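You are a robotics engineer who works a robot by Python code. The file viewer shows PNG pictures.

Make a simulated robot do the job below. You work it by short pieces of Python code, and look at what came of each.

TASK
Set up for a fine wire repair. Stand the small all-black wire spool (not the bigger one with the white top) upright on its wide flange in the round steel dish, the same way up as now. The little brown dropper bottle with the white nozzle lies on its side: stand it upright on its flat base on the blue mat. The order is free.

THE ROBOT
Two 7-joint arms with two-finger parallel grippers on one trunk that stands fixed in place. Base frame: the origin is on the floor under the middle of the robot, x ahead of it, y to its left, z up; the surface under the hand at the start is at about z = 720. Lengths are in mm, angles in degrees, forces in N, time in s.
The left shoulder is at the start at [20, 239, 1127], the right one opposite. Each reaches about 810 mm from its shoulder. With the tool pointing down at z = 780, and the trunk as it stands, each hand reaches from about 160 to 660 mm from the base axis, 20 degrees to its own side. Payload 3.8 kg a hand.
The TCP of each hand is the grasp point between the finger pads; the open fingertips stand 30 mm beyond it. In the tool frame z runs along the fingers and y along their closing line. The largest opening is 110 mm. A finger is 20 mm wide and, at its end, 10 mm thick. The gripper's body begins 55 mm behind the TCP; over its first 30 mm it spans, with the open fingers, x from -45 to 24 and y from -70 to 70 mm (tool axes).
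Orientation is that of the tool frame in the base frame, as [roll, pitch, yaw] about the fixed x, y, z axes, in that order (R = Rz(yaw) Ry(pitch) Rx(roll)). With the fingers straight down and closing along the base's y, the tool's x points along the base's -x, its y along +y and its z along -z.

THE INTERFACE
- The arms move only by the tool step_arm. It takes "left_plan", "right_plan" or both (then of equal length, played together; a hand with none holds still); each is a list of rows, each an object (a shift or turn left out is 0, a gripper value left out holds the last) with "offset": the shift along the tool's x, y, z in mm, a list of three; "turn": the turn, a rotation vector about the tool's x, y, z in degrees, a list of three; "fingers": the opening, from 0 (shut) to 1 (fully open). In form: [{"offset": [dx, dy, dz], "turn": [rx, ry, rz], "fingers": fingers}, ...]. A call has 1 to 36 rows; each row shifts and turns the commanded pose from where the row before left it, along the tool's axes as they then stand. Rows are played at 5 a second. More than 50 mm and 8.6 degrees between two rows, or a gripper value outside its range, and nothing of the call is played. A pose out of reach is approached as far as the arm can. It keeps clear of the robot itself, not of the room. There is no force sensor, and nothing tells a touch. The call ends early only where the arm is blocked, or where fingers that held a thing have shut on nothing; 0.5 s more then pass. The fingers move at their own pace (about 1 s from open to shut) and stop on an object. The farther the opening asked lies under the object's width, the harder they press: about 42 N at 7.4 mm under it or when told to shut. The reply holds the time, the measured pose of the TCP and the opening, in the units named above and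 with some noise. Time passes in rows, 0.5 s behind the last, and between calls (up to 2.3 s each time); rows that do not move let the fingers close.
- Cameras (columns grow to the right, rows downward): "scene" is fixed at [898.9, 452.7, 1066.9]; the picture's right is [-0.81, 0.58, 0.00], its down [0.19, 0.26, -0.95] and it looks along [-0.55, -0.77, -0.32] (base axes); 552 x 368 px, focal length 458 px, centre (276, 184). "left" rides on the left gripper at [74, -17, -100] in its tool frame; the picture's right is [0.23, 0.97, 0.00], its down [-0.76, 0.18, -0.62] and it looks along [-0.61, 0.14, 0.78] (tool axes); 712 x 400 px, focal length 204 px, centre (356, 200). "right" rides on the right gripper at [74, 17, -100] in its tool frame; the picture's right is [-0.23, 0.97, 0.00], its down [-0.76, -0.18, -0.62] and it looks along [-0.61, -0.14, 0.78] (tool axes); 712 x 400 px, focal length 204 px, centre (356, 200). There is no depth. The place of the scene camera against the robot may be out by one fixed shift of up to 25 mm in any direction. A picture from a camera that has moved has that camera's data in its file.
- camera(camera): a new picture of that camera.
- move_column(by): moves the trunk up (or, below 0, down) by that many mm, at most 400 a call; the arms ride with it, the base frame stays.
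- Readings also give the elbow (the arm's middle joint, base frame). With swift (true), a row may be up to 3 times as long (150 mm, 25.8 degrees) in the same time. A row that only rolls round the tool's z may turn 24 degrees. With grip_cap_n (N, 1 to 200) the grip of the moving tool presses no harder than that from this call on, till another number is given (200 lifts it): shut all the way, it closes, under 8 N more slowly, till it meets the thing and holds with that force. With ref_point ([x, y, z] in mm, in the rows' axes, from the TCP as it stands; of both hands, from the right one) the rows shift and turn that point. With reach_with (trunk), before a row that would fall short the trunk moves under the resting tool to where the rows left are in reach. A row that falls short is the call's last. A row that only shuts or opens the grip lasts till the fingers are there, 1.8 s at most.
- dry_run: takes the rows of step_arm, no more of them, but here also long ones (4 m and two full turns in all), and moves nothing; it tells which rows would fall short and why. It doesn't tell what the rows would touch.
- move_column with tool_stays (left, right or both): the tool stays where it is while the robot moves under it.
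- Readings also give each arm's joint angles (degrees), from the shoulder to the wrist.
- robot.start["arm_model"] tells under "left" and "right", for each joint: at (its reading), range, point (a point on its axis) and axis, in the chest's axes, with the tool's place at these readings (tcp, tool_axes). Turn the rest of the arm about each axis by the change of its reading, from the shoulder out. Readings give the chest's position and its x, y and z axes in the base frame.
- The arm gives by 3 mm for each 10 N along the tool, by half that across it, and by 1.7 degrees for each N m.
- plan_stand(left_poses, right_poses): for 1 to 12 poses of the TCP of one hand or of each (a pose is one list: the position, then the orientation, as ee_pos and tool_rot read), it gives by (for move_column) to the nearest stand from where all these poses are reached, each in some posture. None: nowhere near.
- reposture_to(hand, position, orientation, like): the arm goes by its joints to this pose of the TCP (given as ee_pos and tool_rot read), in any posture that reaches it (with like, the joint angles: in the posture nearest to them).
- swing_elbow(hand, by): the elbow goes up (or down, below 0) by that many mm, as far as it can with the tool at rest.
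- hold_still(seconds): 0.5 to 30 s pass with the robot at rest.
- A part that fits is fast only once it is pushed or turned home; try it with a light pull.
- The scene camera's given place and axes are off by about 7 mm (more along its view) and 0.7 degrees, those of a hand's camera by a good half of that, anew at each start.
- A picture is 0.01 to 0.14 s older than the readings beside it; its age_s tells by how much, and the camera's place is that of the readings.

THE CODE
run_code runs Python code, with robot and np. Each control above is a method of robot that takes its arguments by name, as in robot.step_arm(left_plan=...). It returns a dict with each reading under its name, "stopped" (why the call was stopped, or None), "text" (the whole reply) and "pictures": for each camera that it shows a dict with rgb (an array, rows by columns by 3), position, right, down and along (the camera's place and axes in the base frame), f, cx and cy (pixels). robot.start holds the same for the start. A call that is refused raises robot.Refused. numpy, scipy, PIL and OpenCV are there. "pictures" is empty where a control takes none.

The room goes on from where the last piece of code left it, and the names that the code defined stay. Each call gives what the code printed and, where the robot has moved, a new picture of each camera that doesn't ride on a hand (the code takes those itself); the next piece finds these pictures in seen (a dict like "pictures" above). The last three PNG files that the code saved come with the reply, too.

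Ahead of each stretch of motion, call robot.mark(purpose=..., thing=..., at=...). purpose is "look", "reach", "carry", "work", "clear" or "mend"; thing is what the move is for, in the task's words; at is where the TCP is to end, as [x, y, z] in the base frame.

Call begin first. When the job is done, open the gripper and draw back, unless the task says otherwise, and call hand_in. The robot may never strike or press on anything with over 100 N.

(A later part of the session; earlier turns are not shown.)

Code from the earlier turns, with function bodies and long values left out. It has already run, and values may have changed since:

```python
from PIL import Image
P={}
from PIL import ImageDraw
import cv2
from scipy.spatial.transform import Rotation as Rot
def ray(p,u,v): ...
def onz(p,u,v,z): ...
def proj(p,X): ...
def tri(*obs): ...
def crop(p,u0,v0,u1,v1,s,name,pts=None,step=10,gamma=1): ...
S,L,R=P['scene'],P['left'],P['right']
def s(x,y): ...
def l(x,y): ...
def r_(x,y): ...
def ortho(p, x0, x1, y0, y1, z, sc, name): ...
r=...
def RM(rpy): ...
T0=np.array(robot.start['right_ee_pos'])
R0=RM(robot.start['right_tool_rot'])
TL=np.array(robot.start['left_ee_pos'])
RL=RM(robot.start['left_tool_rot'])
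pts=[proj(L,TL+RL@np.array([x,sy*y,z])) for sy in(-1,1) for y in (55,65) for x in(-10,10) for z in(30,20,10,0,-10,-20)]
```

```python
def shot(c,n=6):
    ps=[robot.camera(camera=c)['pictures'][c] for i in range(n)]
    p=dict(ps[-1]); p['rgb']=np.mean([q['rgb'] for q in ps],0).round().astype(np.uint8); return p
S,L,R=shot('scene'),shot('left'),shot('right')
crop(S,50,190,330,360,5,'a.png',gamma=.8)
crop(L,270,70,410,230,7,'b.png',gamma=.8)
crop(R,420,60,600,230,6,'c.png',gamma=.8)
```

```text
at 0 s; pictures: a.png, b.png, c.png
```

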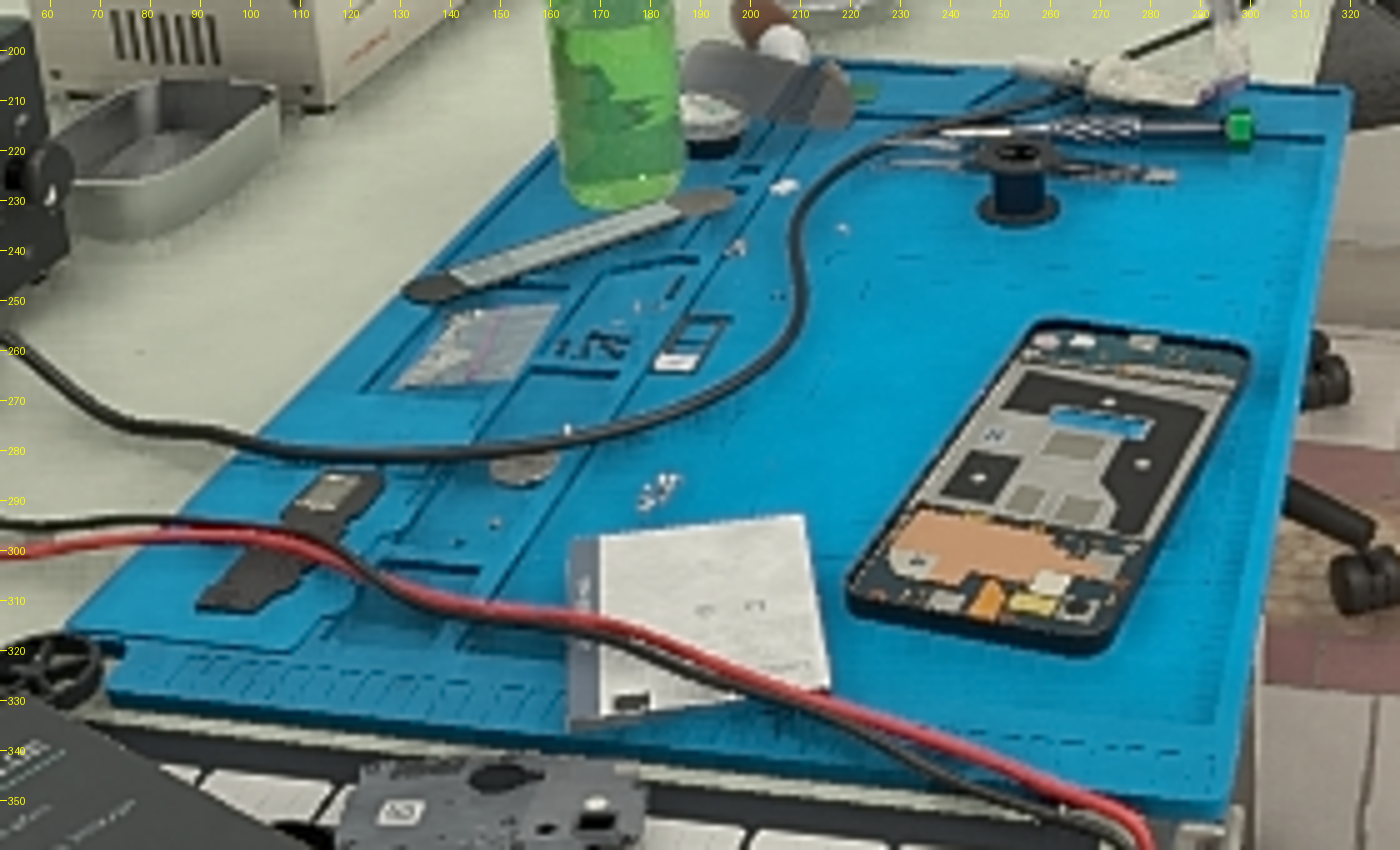

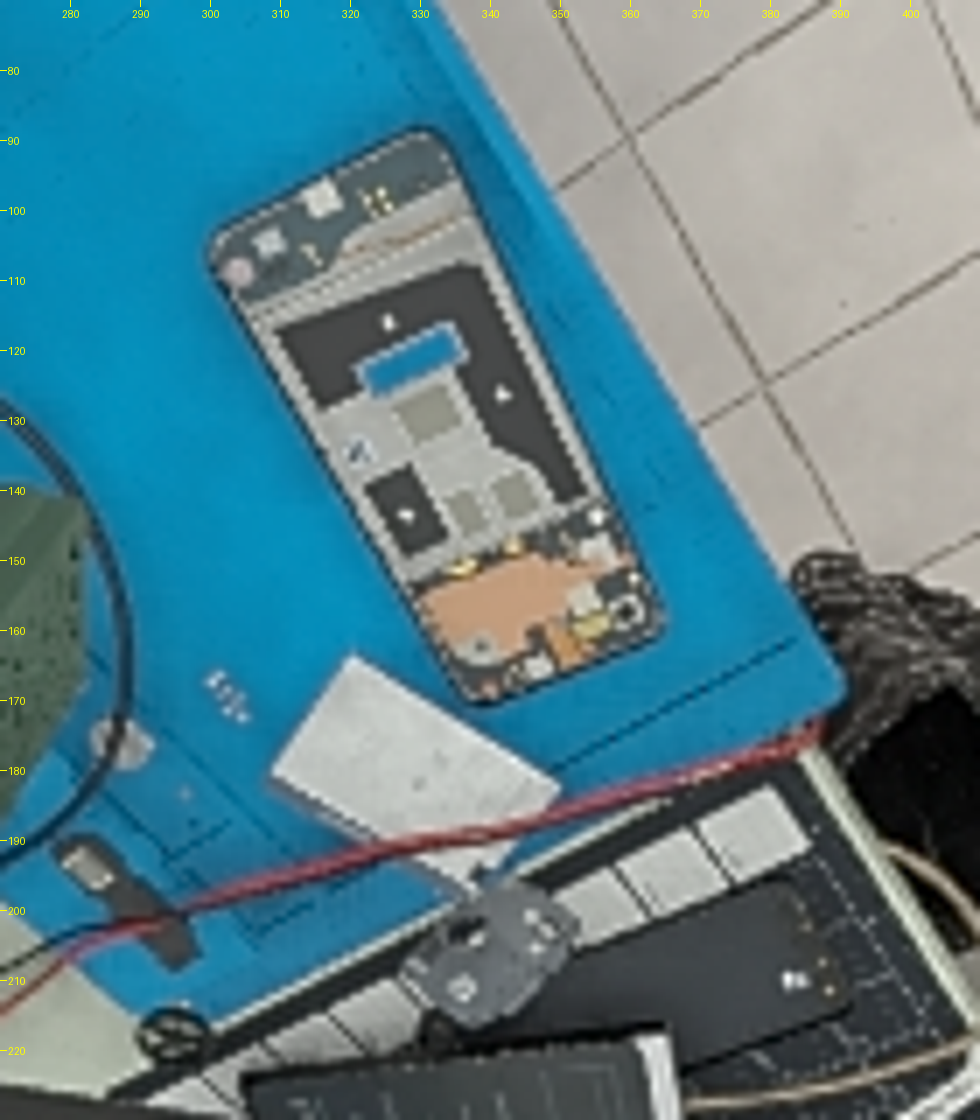

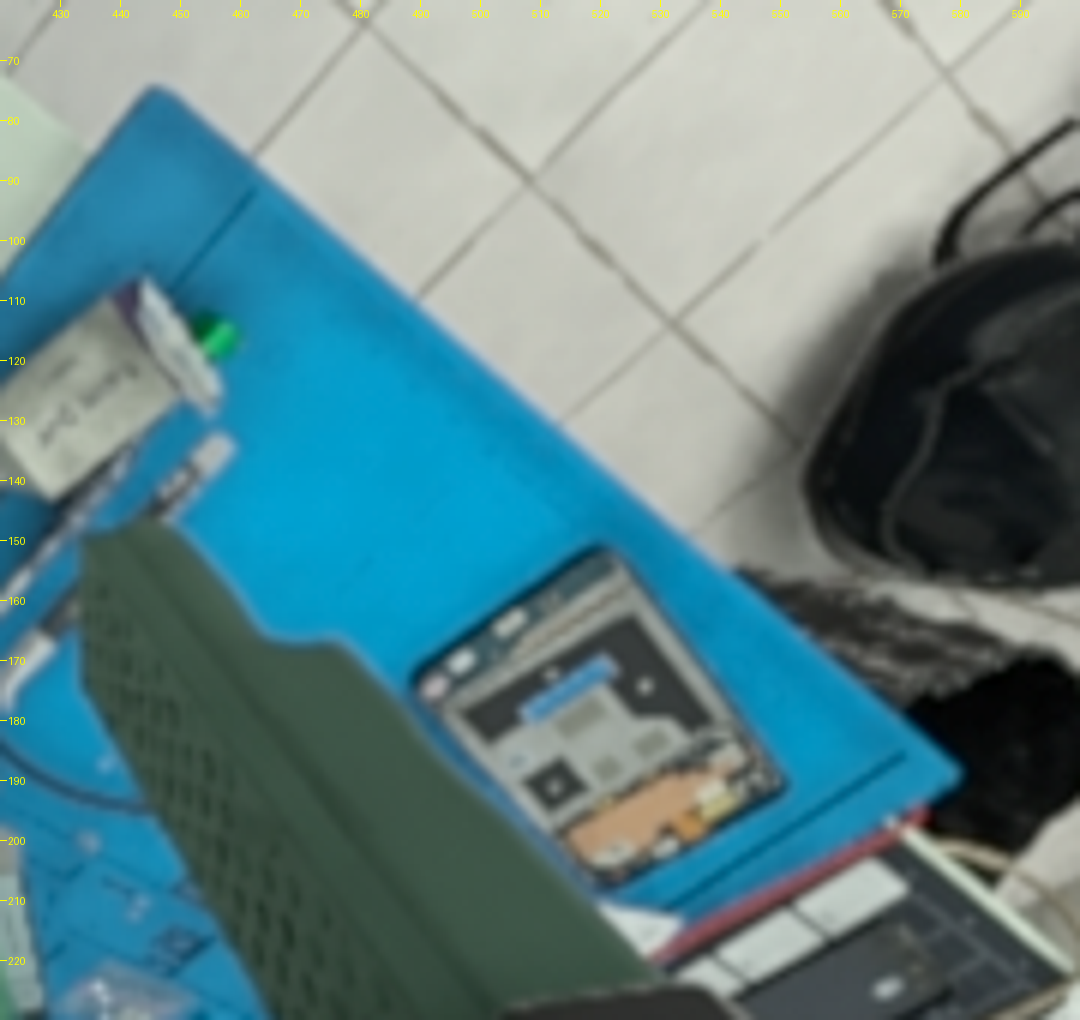

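```python
from scipy.optimize import least_squares
def C(u0,v0,sc): return lambda x,y:(u0+x/sc,v0+y/sc)
s1,l1,r1=C(150,160,7),C(40,0,5),C(300,110,7)
s2,l2,r2=C(50,190,5),C(270,70,7),C(420,60,6)
s3,l3,r3=C(230,0,7),C(152,130,4),C(190,130,4)
V={'S':dict(cam='scene',p=S),'L':dict(cam='left',p=L,T=TL,R=RL),'R':dict(cam='right',p=R,T=T0,R=R0)}
def axes(p): return np.stack([p['right'],p['down'],p['along']],1)
def orth(M): return Rot.from_matrix(M).as_matrix()
MOUNT={'left':(np.array([74,-17,-100.]),orth(RL.T@axes(L))),'right':(np.array([74,17,-100.]),orth(R0.T@axes(R)))}
OBS={
 'dot1':{'S':s2(1109,402),'L':l2(389,321),'R':r2(551,674)},
 'dot2':{'S':s2(1143,464),'L':l2(504,393),'R':r2(645,685)},
 'dot3':{'S':s2(979,478),'L':l2(406,514),'R':r2(555,788)},
 'pink':{'S':s2(1045,342),'L':l2(236,272),'R':r2(433,688)},
 'wsq':{'S':s2(1082,341),'L':l2(269,242),'R':r2(461,662)},
 'usb':{'S':s2(1145,343),'L':l2(322,198),'R':r2(511,622)},
 'yel':{'S':s2(1033,604),'L':l2(590,624),'R':r2(721,806)},
 'wbit':{'S':s2(785,186),'L':l1(874,459),'R':r1(820,559)},
 'twz':{'S':s2(1160,176),'L':l1(1068,110),'R':r1(1091,175)},
 'knife':{'S':s2(705,202),'L':l1(890,558),'R':r1(833,643)},
 'speck':{'S':s2(843,229),'L':l1(1007,495),'R':r1(964,541)},
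 'cornerA':{'L':l1(358,290),'R':r1(360,606)},
 'cornerB':{'S':s2(1353,88),'R':r2(156,85)},
 'green':{'S':s2(1240,128),'R':r2(215,336)},
 'card':{'S':s2(803,515),'L':l2(353,655)},
 'qr':{'S':s2(401,812),'L':l2(462,988)},
 'screw':{'S':s2(495,523),'L':l2(185,793)},
 'sptop':{'S':s2(1018,152),'L':l1(1030,326)},
 'nozzle':{'L':l1(590,263),'R':r1(602,514)},
}
# known points: (view, uv, hand view name giving the tool pose, tool point)
KN=[('R',r3(343,210),'R',[10,-55,30]),('R',r3(387,290),'R',[-10,-55,30]),('R',r3(975,76),'R',[10,55,30]),('R',r3(975,175),'R',[-10,55,30]),
    ('L',l3(520,45),'L',[10,-55,30]),('L',l3(520,152),'L',[-10,-55,30]),('L',l3(1146,175),'L',[10,55,30]),('L',l3(1096,260),'L',[-10,55,30]),
    ('S',s3(930,571),'L',[0,60,30]),('S',s3(495,519),'L',[0,-60,30]),('S',s3(210,465),'R',[0,-60,30])]
def getcam(v,x):
    w=V[v];k={'scene':0,'left':6,'right':12}[w['cam']];p=dict(w['p'])
    dR=Rot.from_rotvec(np.radians(x[k+3:k+6])).as_matrix()
    if w['cam']=='scene': pos=p['position']+x[k:k+3];A=orth(axes(p))@dR
    else:
        m,M=MOUNT[w['cam']];pos=w['T']+w['R']@(m+x[k:k+3]);A=w['R']@M@dR
    p.update(position=pos,right=A[:,0],down=A[:,1],along=A[:,2]);return p
def BA(x0=None,show=True):
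    names=list(OBS); x0=np.zeros(18) if x0 is None else x0
    X0=[tri(*[(getcam(v,x0),*uv) for v,uv in OBS[n].items()])[0] for n in names]
    def f(z):
        x=z[:18];X=z[18:].reshape(-1,3);cs={v:getcam(v,x) for v in V}
        e=[x/np.array([15]*3+[.7]*3+([4]*3+[.45]*3)*2)]
        for n,Xi in zip(names,X):
            for v,uv in OBS[n].items(): e.append((proj(cs[v],Xi)-uv)/.5)
        for v,uv,h,q in KN: e.append((proj(cs[v],V[h]['T']+V[h]['R']@np.array(q))-uv)/1.)
        return np.concatenate(e)
    so=least_squares(f,np.r_[x0,np.ravel(X0)],loss='soft_l1')
    x=so.x[:18];X=dict(zip(names,so.x[18:].reshape(-1,3)));cs={v:getcam(v,x) for v in V}
    sd=np.sqrt(np.diag(np.linalg.inv(so.jac.T@so.jac)))
    print(x.reshape(3,6).round(2).tolist(),so.cost);print('sd',sd[:21].round(1))
    if show:
        for n in names: print(n,X[n],{v:(proj(cs[v],X[n])-uv).round(1).tolist() for v,uv in OBS[n].items()})
        print([(v,(proj(cs[v],V[h]['T']+V[h]['R']@np.array(q))-uv).round(1).tolist()) for v,uv,h,q in KN])
    return x,X,cs
xc,X,cs=BA()
```

```text
[[3.55, -6.02, 15.57, -0.18, -0.14, 0.41], [-1.83, -2.24, 2.72, 0.08, -0.38, 0.21], [0.75, 1.75, 7.5, 0.32, 0.03, -0.09]] 11.104439082025625
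sd [6.  4.9 3.4 0.3 0.2 0.4 1.  1.  0.9 0.3 0.3 0.2 0.9 0.8 1.  0.3 0.2 0.2
 2.2 1.7 2.8]
dot1 [546.1 -65.6 724.9] {'S': [-0.0, 0.1], 'L': [-0.1, -0.0], 'R': [0.1, -0.0]}
dot2 [558.9 -30.3 724.9] {'S': [-0.0, 0.0], 'L': [-0.1, 0.0], 'R': [0.1, -0.1]}
dot3 [601.8 -52.4 725.2] {'S': [-0.1, -0.1], 'L': [0.2, 0.1], 'R': [-0.1, -0.2]}
pink [ 541.8 -108.   726. ] {'S': [-0.2, -0.0], 'L': [0.1, -0.1], 'R': [0.0, 0.0]}
wsq [ 532.2 -100.2  726.5] {'S': [0.1, 0.1], 'L': [-0.1, -0.0], 'R': [0.1, 0.1]}
usb [517.6 -86.5 727.2] {'S': [-0.2, -0.1], 'L': [0.1, -0.1], 'R': [0.0, -0.1]}
yel [624.8  11.6 727.3] {'S': [0.1, -0.1], 'L': [0.6, 0.2], 'R': [-0.6, -0.0]}
wbit [ 549.5 -272.7  722.6] {'S': [0.1, 0.2], 'L': [-0.1, -0.0], 'R': [0.1, 0.2]}
twz [ 431.2 -193.1  723.8] {'S': [0.6, 0.1], 'L': [-0.0, -0.0], 'R': [-0.1, 0.4]}
knife [ 583.7 -270.8  726.7] {'S': [-0.2, -0.1], 'L': [0.1, -0.1], 'R': [0.0, -0.0]}
speck [ 551.2 -225.3  723.7] {'S': [-0.1, 0.0], 'L': [-0.1, 0.0], 'R': [0.1, -0.1]}
cornerA [ 531.6 -430.2  726.4] {'L': [0.1, -0.2], 'R': [-0.1, 0.4]}
cornerB [ 318.8 -216.4  725. ] {'S': [-0.9, 0.0], 'R': [0.2, -0.3]}
green [ 389.9 -198.5  731.3] {'S': [0.0, 0.0], 'R': [-0.0, 0.0]}
card [653.2 -63.1 726.5] {'S': [0.0, 0.0], 'L': [-0.0, 0.0]}
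qr [787.7  -4.9 728.5] {'S': [0.0, 0.0], 'L': [-0.0, 0.0]}
screw [ 723.3 -115.5  723.4] {'S': [0.1, 0.1], 'L': [-0.1, 0.1]}
sptop [ 489.3 -201.9  745.7] {'S': [0.5, 0.2], 'L': [-0.3, 0.2]}
nozzle [ 504.1 -343.1  736.9] {'L': [-0.0, 0.0], 'R': [0.0, -0.0]}
[('R', [-0.2, -1.1]), ('R', [0.8, 0.1]), ('R', [-0.2, -0.3]), ('R', [-0.3, 1.2]), ('L', [0.2, 0.2]), ('L', [0.3, -0.2]), ('L', [-0.6, -0.2]), ('L', [0.1, 0.1]), ('S', [-0.1, -0.1]), ('S', [0.1, -0.3]), ('S', [0.5, -0.6])]
at 0 s; pictures: none, as the robot has not moved
```

```python
Sc,Lc,Rc=cs['S'],cs['L'],cs['R']
def circ(c,r,n=24,ax=(0,0,1)):
    ax=np.array(ax,float);ax/=np.linalg.norm(ax);u=np.cross(ax,[1,0,0.]);u/=np.linalg.norm(u);v=np.cross(ax,u)
    t=np.linspace(0,2*np.pi,n,endpoint=False);return np.array(c)+r*(np.outer(np.cos(t),u)+np.outer(np.sin(t),v))
print('spool bot',tri((Sc,*s2(1018,208)),(Lc,*l1(1052,320))))
print('dish rim',tri((Sc,*s1(464,186)),(Rc,*r1(263,388))))
print('bottle base',tri((Lc,*l1(305,143)),(Rc,*r1(388,522)),(Sc,*s1(356,228))))
print('cap',tri((Lc,*l1(480,212)),(Rc,*r1(513,520))))
print('green top',tri((Lc,*l1(465,753)),(Sc,168,143)))
print('green bot',onz(Sc,*s2(622,190),723))
pts=np.r_[circ([489.3,-201.9,745.7],15),circ([489.3,-201.9,723],15.5),circ([441,-440,733],34),circ([599,-304,725],23),circ([599,-304,830],23),circ([599,-304,888],15)]
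crop(Sc,150,130,280,245,9,'a.png',proj(Sc,pts),gamma=.7)
crop(Lc,60,0,280,170,6,'b.png',proj(Lc,pts),gamma=.7)
crop(Rc,310,140,440,240,9,'c.png',proj(Rc,pts),gamma=.9)
```

```text
spool bot (array([ 489.7, -203.6,  723. ]), [0.2, 0.2])
dish rim (array([ 438.4, -437.7,  733.6]), [0.8, 0.8])
bottle base (array([ 490.2, -411.9,  739.7]), [2.3, 1.6, 1.4])
cap (array([ 497.4, -370.9,  739.5]), [0.8, 0.8])
green top (array([ 599.5, -302.9,  886.9]), [0.9, 0.9])
green bot [ 600.8 -306.1  723. ]
at 0 s; pictures: a.png, b.png, c.png
```

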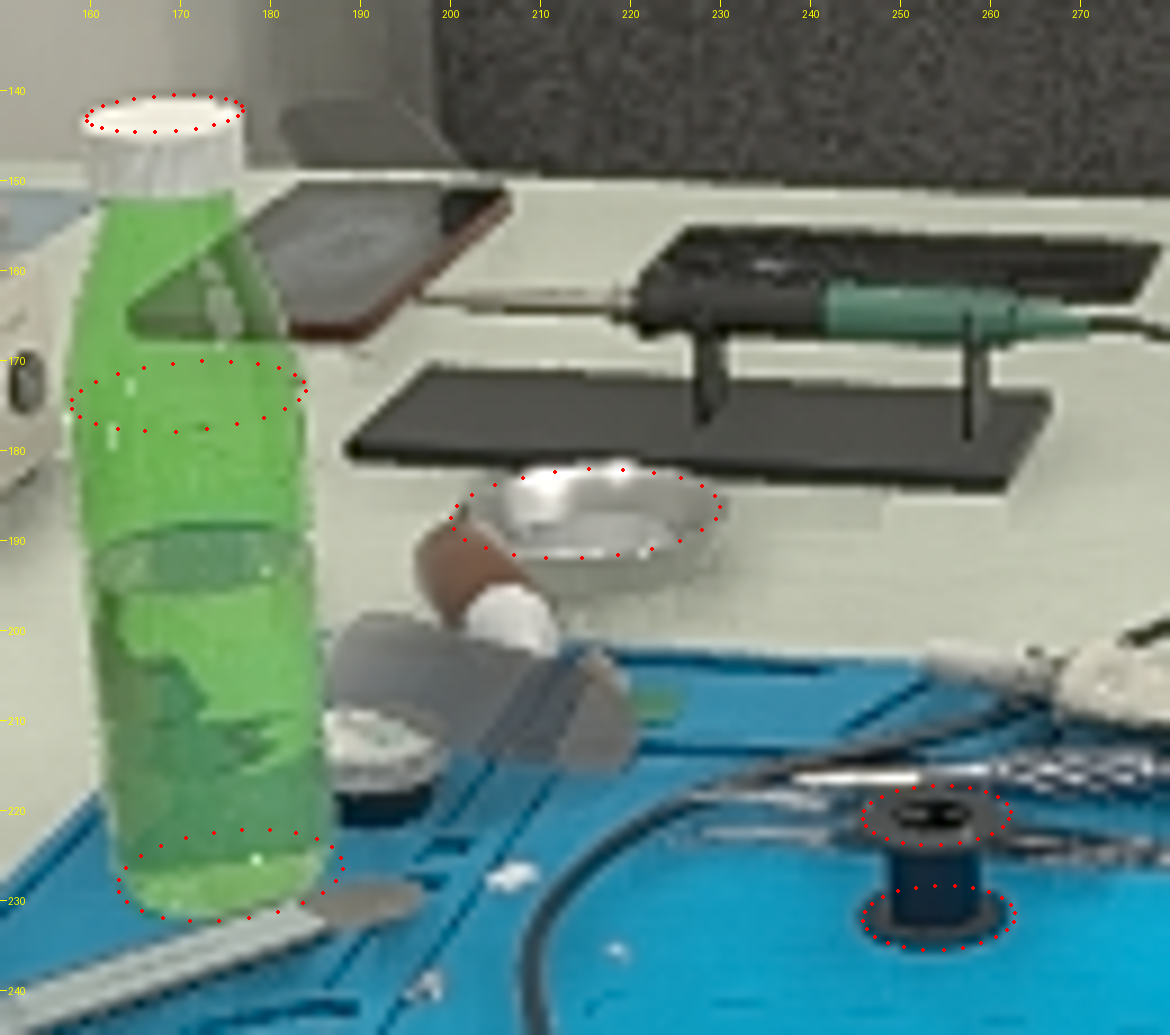

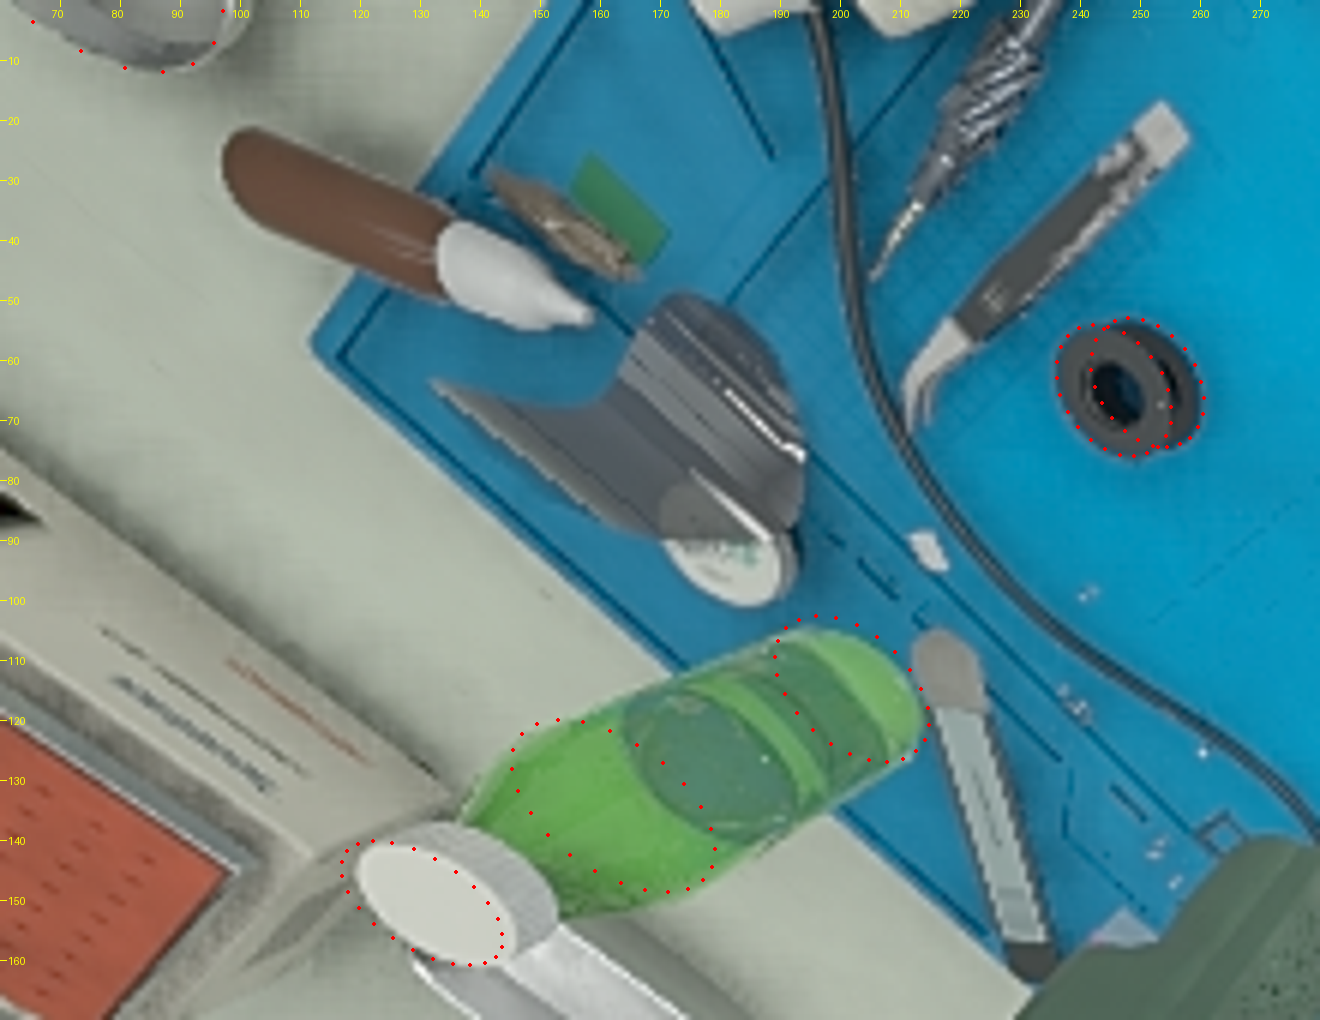

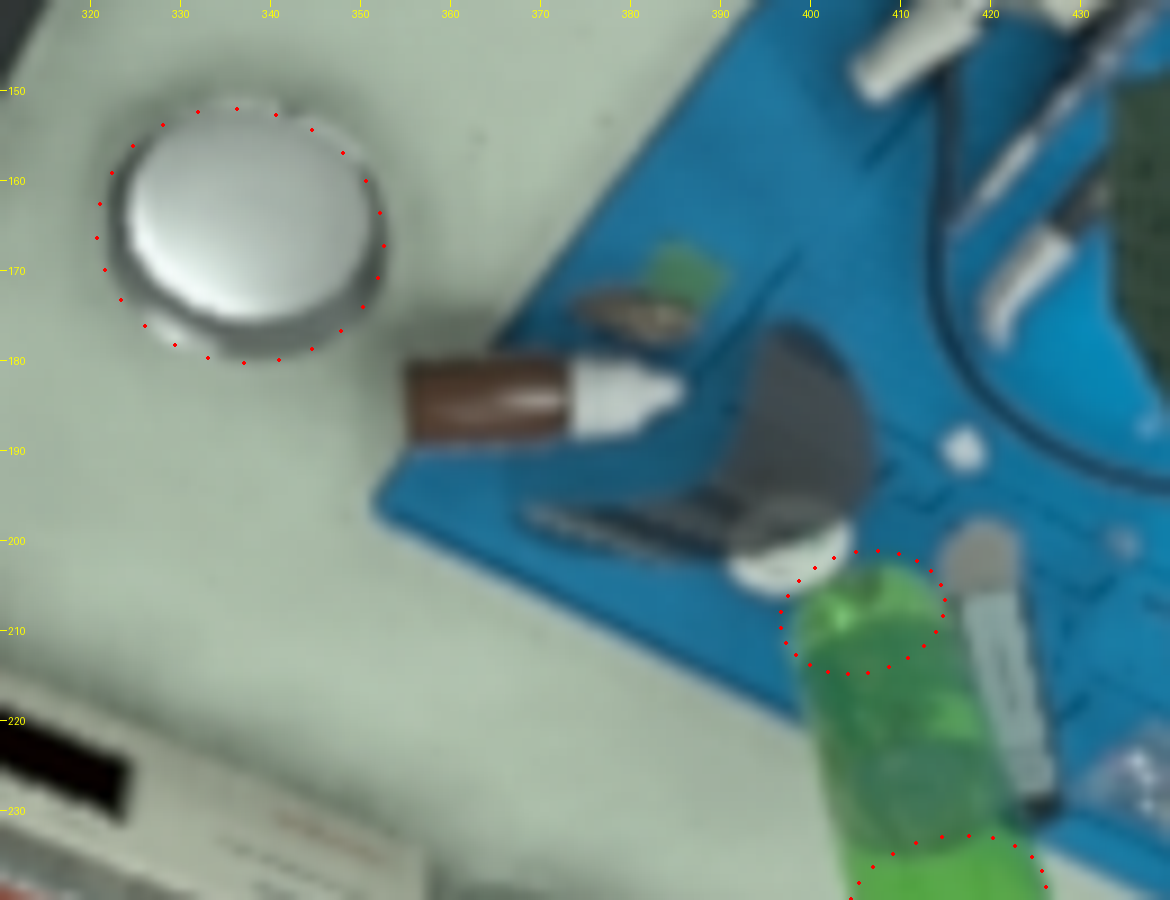

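```python
from scipy.interpolate import PchipInterpolator
from scipy.spatial.transform import Slerp
def down(psi):
    c,s_=np.cos(np.radians(psi)),np.sin(np.radians(psi));x=np.array([c,s_,0]);z=np.array([0,0,-1.]);return np.stack([x,np.cross(z,x),z],1)
def rv(ax,deg): ax=np.array(ax,float);return Rot.from_rotvec(ax/np.linalg.norm(ax)*np.radians(deg)).as_matrix()
def rpy(M): return Rot.from_matrix(M).as_euler('xyz',degrees=True)
def rows_from(T,Q,poses,fing=None):
    rows=[]
    for i,(t,q) in enumerate(poses):
        row={'offset':(Q.T@(t-T)).round(3).tolist(),'turn':np.degrees(Rot.from_matrix(Q.T@q).as_rotvec()).round(4).tolist()}
        if fing is not None: row['fingers']=float(fing[i])
        rows.append(row);T,Q=t,q
    return rows
def bez(pts,u):
    pts=[np.array(p,float) for p in pts]
    while len(pts)>1: pts=[a*(1-u)+b*u for a,b in zip(pts[:-1],pts[1:])]
    return pts[0]
def ease(u): u=np.clip(u,0,1);return u*u*(3-2*u)
def path(ctrl,Qa,Qb,n,r0=0,r1=1):
    sl=Slerp([0,1],Rot.from_matrix([Qa,Qb]))
    return [(bez(ctrl,ease(i/n)),sl(ease((i/n-r0)/(r1-r0))).as_matrix()) for i in range(1,n+1)]
def stat(rows): return len(rows),max(np.linalg.norm(r.get('offset',[0])) for r in rows),max(np.linalg.norm(r.get('turn',[0])) for r in rows)
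cT,cQ=T0.copy(),R0.copy()
tgt=np.array([489.5,-202.7,815]);Qs=down(205)
ps=path([cT,[400,-290,990],tgt+[0,0,80],tgt],cQ,Qs,14)
rows=rows_from(cT,cQ,ps,[1-(1-50/110)*ease((i+1)/11) for i in range(14)]);print(stat(rows))
print(robot.dry_run(right_plan=rows)['text'])
a=np.array([.2,.98,0]);lat=np.array([.98,-.2,0])
for nm,psi in(('A',258.5),('B',78.5)):
    Qg=rv(lat,-42)@down(psi);Tg=np.array([494,-390,738])-Qg[:,2]*22
    for head in (0,30):
        Qp=rv([0,0,1],head-78.5)@rv(lat,90)@Qg;Tp=np.array([490,-150,745])-Qp[:,2]*22
        pp=[(tgt,Qs),(tgt-[0,0,50],Qs),(np.array([439,-438,800]),down(225)),(np.array([439,-438,765]),down(225)),(Tg+[0,0,60],Qg),(Tg,Qg),(Tg+[-40,0,90],Qg),(Tp+[0,0,60],Qp),(Tp,Qp)]
        print(nm,head,Qg[:,2],Qp[:,2],np.degrees(Rot.from_matrix(Qg.T@Qp).magnitude()),robot.dry_run(right_plan=rows_from(cT,cQ,pp))['text'])
# gripper body extents from its own camera
for nm,uv in dict(rail_a=(519.5,234.5),rail_b=(189,280),rail_c=(575,301),rail_d=(146,342),blue_a=(578,308),blue_b=(140,354),blue_c=(655,399),blue_d=(106,399)).items():
    o,d=ray(Rc,*uv);o=R0.T@(o-T0);d=R0.T@d;print(nm,o+d*(24-o[0])/d[0])
```

```text
(14, np.float64(39.003870948919925), np.float64(2.6603217155073557))
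every row is in reach
A 0 [-0.1 -0.7 -0.7] [ 0.7 -0.  -0.7] 113.5979366986962 every row is in reach
A 30 [-0.1 -0.7 -0.7] [ 0.6  0.4 -0.7] 99.71166022366734 every row is in reach
B 0 [-0.1 -0.7 -0.7] [ 0.7 -0.  -0.7] 113.59793669869622 every row is in reach
B 30 [-0.1 -0.7 -0.7] [ 0.6  0.4 -0.7] 99.71166022366732 every row is in reach
rail_a [ 24.   52.9 -54.8]
rail_b [ 24.  -52.3 -54.2]
rail_c [ 24.   52.8 -72.8]
rail_d [ 24.  -52.3 -72.6]
blue_a [ 24.   52.3 -74.1]
blue_b [ 24.  -51.5 -75.4]
blue_c [ 24.   52.5 -87.2]
blue_d [ 24.  -52.4 -83.9]
at 0 s; pictures: scene
```

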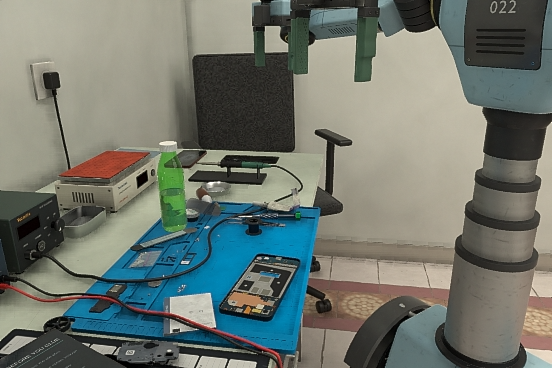

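```python
def go(poses,fing=None,**kw):
    global cT,cQ,last
    rows=rows_from(cT,cQ,poses,fing);print(stat(rows))
    last=robot.step_arm(right_plan=rows,**kw)
    cT,cQ=poses[-1]
    print(last['text']);print('cmd',cT,rpy(cQ),'stopped',last['stopped'])
    return last
def view(name,cam='right'):
    V[name]=dict(cam=cam,p=shot(cam))
    if cam!='scene': V[name].update(T=np.array(last[cam+'_ee_pos']),R=RM(last[cam+'_tool_rot']))
    return getcam(name,xc)
Qs=down(215)
robot.mark(purpose='reach',thing='small all-black wire spool',at=[489.5,-202.7,766])
tgt=np.array([489.5,-202.7,805])
ps=path([cT,[400,-290,980],tgt+[0,0,80],tgt],cQ,Qs,14)
go(ps,[1-(1-50/110)*ease((i+1)/11) for i in range(14)])
R1=view('R1');S1=view('S1','scene');L1=view('L1','left')
w=V['R1'];print(w['R'].T@(w['p']['position']-w['T']))
pts=np.r_[circ([489.3,-202.5,745.7],15),circ([489.3,-202.5,723],15.5)]
crop(R1,0,0,712,330,2,'a.png',proj(R1,pts),step=20,gamma=.8)
crop(S1,130,0,400,260,4,'b.png',gamma=.8)
crop(L1,40,0,400,200,4,'c.png',gamma=.8)
```

```text
(14, np.float64(39.60478437007327), np.float64(3.724515704088251))
t: 3.2
left_ee_pos: [487.1, -12.6, 1046.8]
left_tool_rot: [180.0, -0.1, -179.9]
left_grip_width: 109.9
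left_joint angles: [94.6, 4.8, -75.7, 70.2, -90.6, 105.3, -114.1]
left_elbow: [341.1, 236.3, 1160.2]
right_ee_pos: [487.8, -203.2, 806.0]
right_tool_rot: [179.9, 0.1, -144.9]
right_grip_width: 50.8
right_joint angles: [62.6, 36.2, -72.0, 88.0, 68.2, -90.1, 13.1]
right_elbow: [270.8, -408.5, 1008.6]
right joints allow a turn about the tool's z of: [180.0, -190.0]
trunk travel left (down, up): [-223.0, 347.0]
chest position: [-1.1, -0.1, 1125.3]
chest axes: [[1.0, 0.0, 0.0], [0.0, 1.0, 0.0], [0.0, 0.0, 1.0]]
cmd [ 489.5 -202.7  805. ] [-180.    0. -145.] stopped None
[  74.1   16.3 -100.2]
at 3 s; pictures: scene, a.png, b.png, c.png
```

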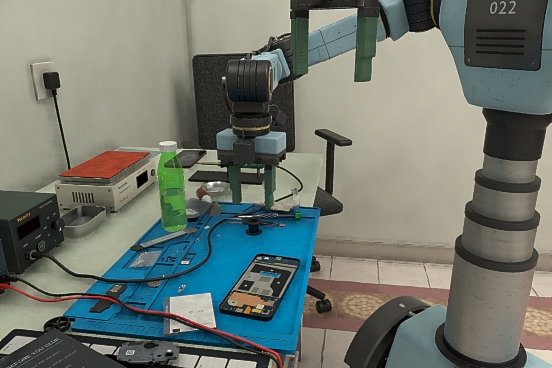

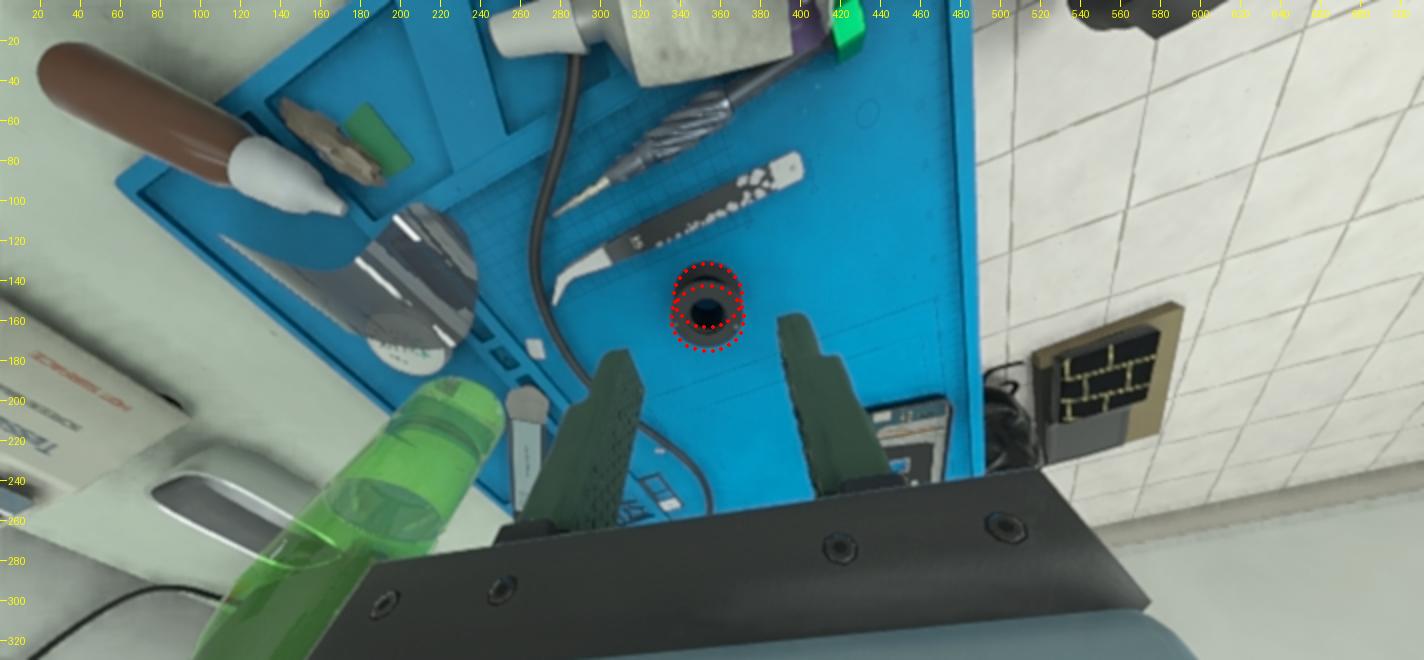

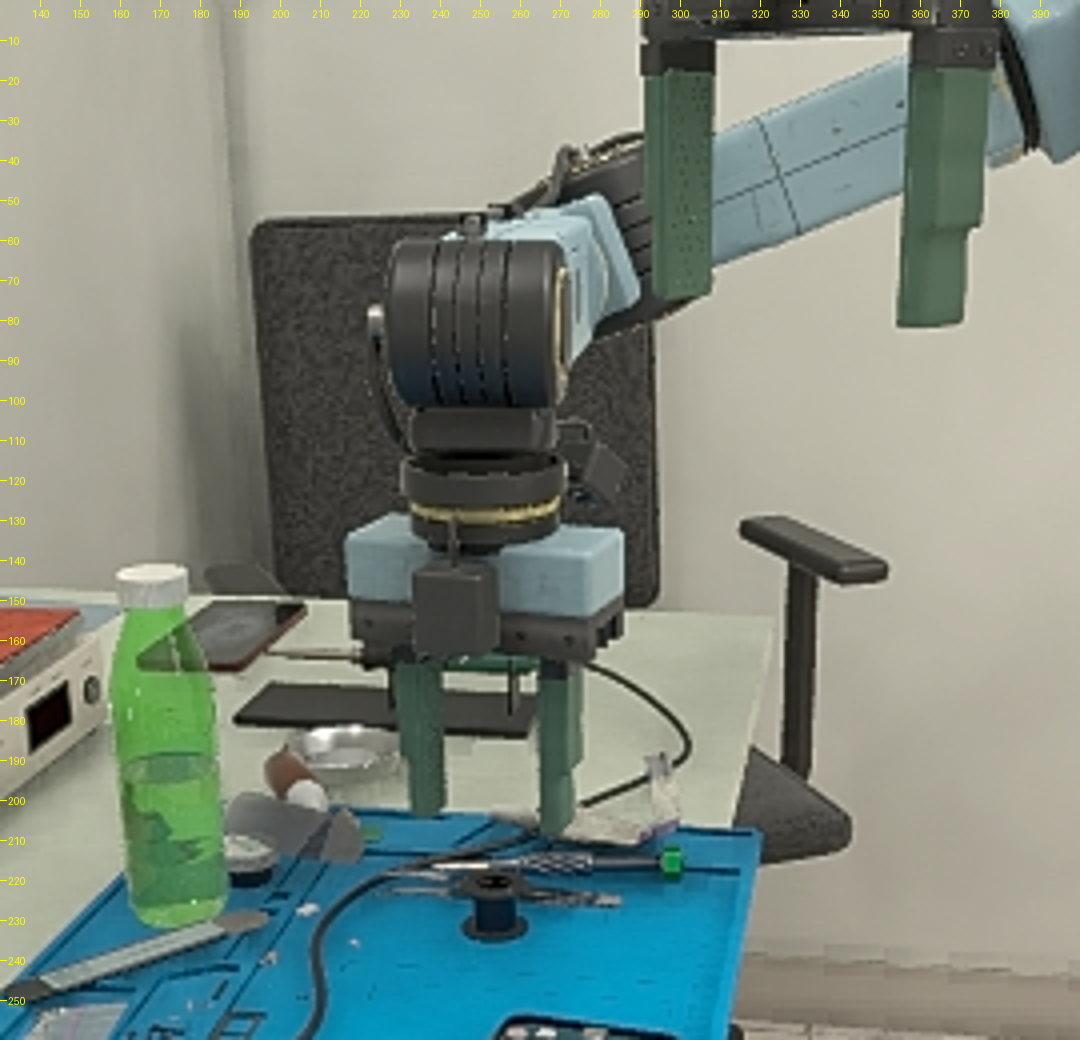

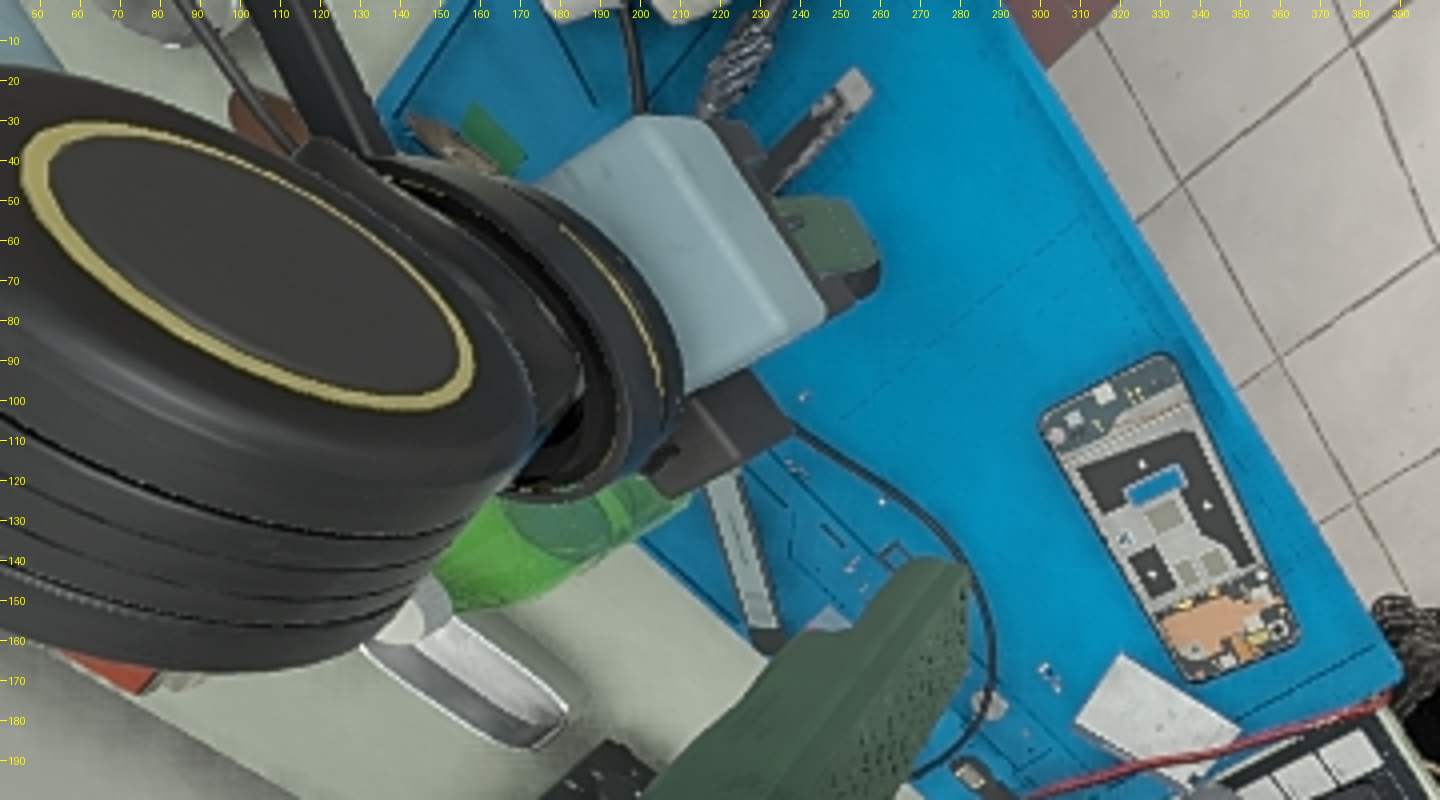

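```python
crop(R1,250,65,430,240,6,'a.png',gamma=.6)
crop(R1,0,0,280,200,5,'b.png',gamma=.8)
crop(S1,215,180,295,245,12,'c.png',gamma=.7)
```

```text
at 3 s; pictures: a.png, b.png, c.png
```

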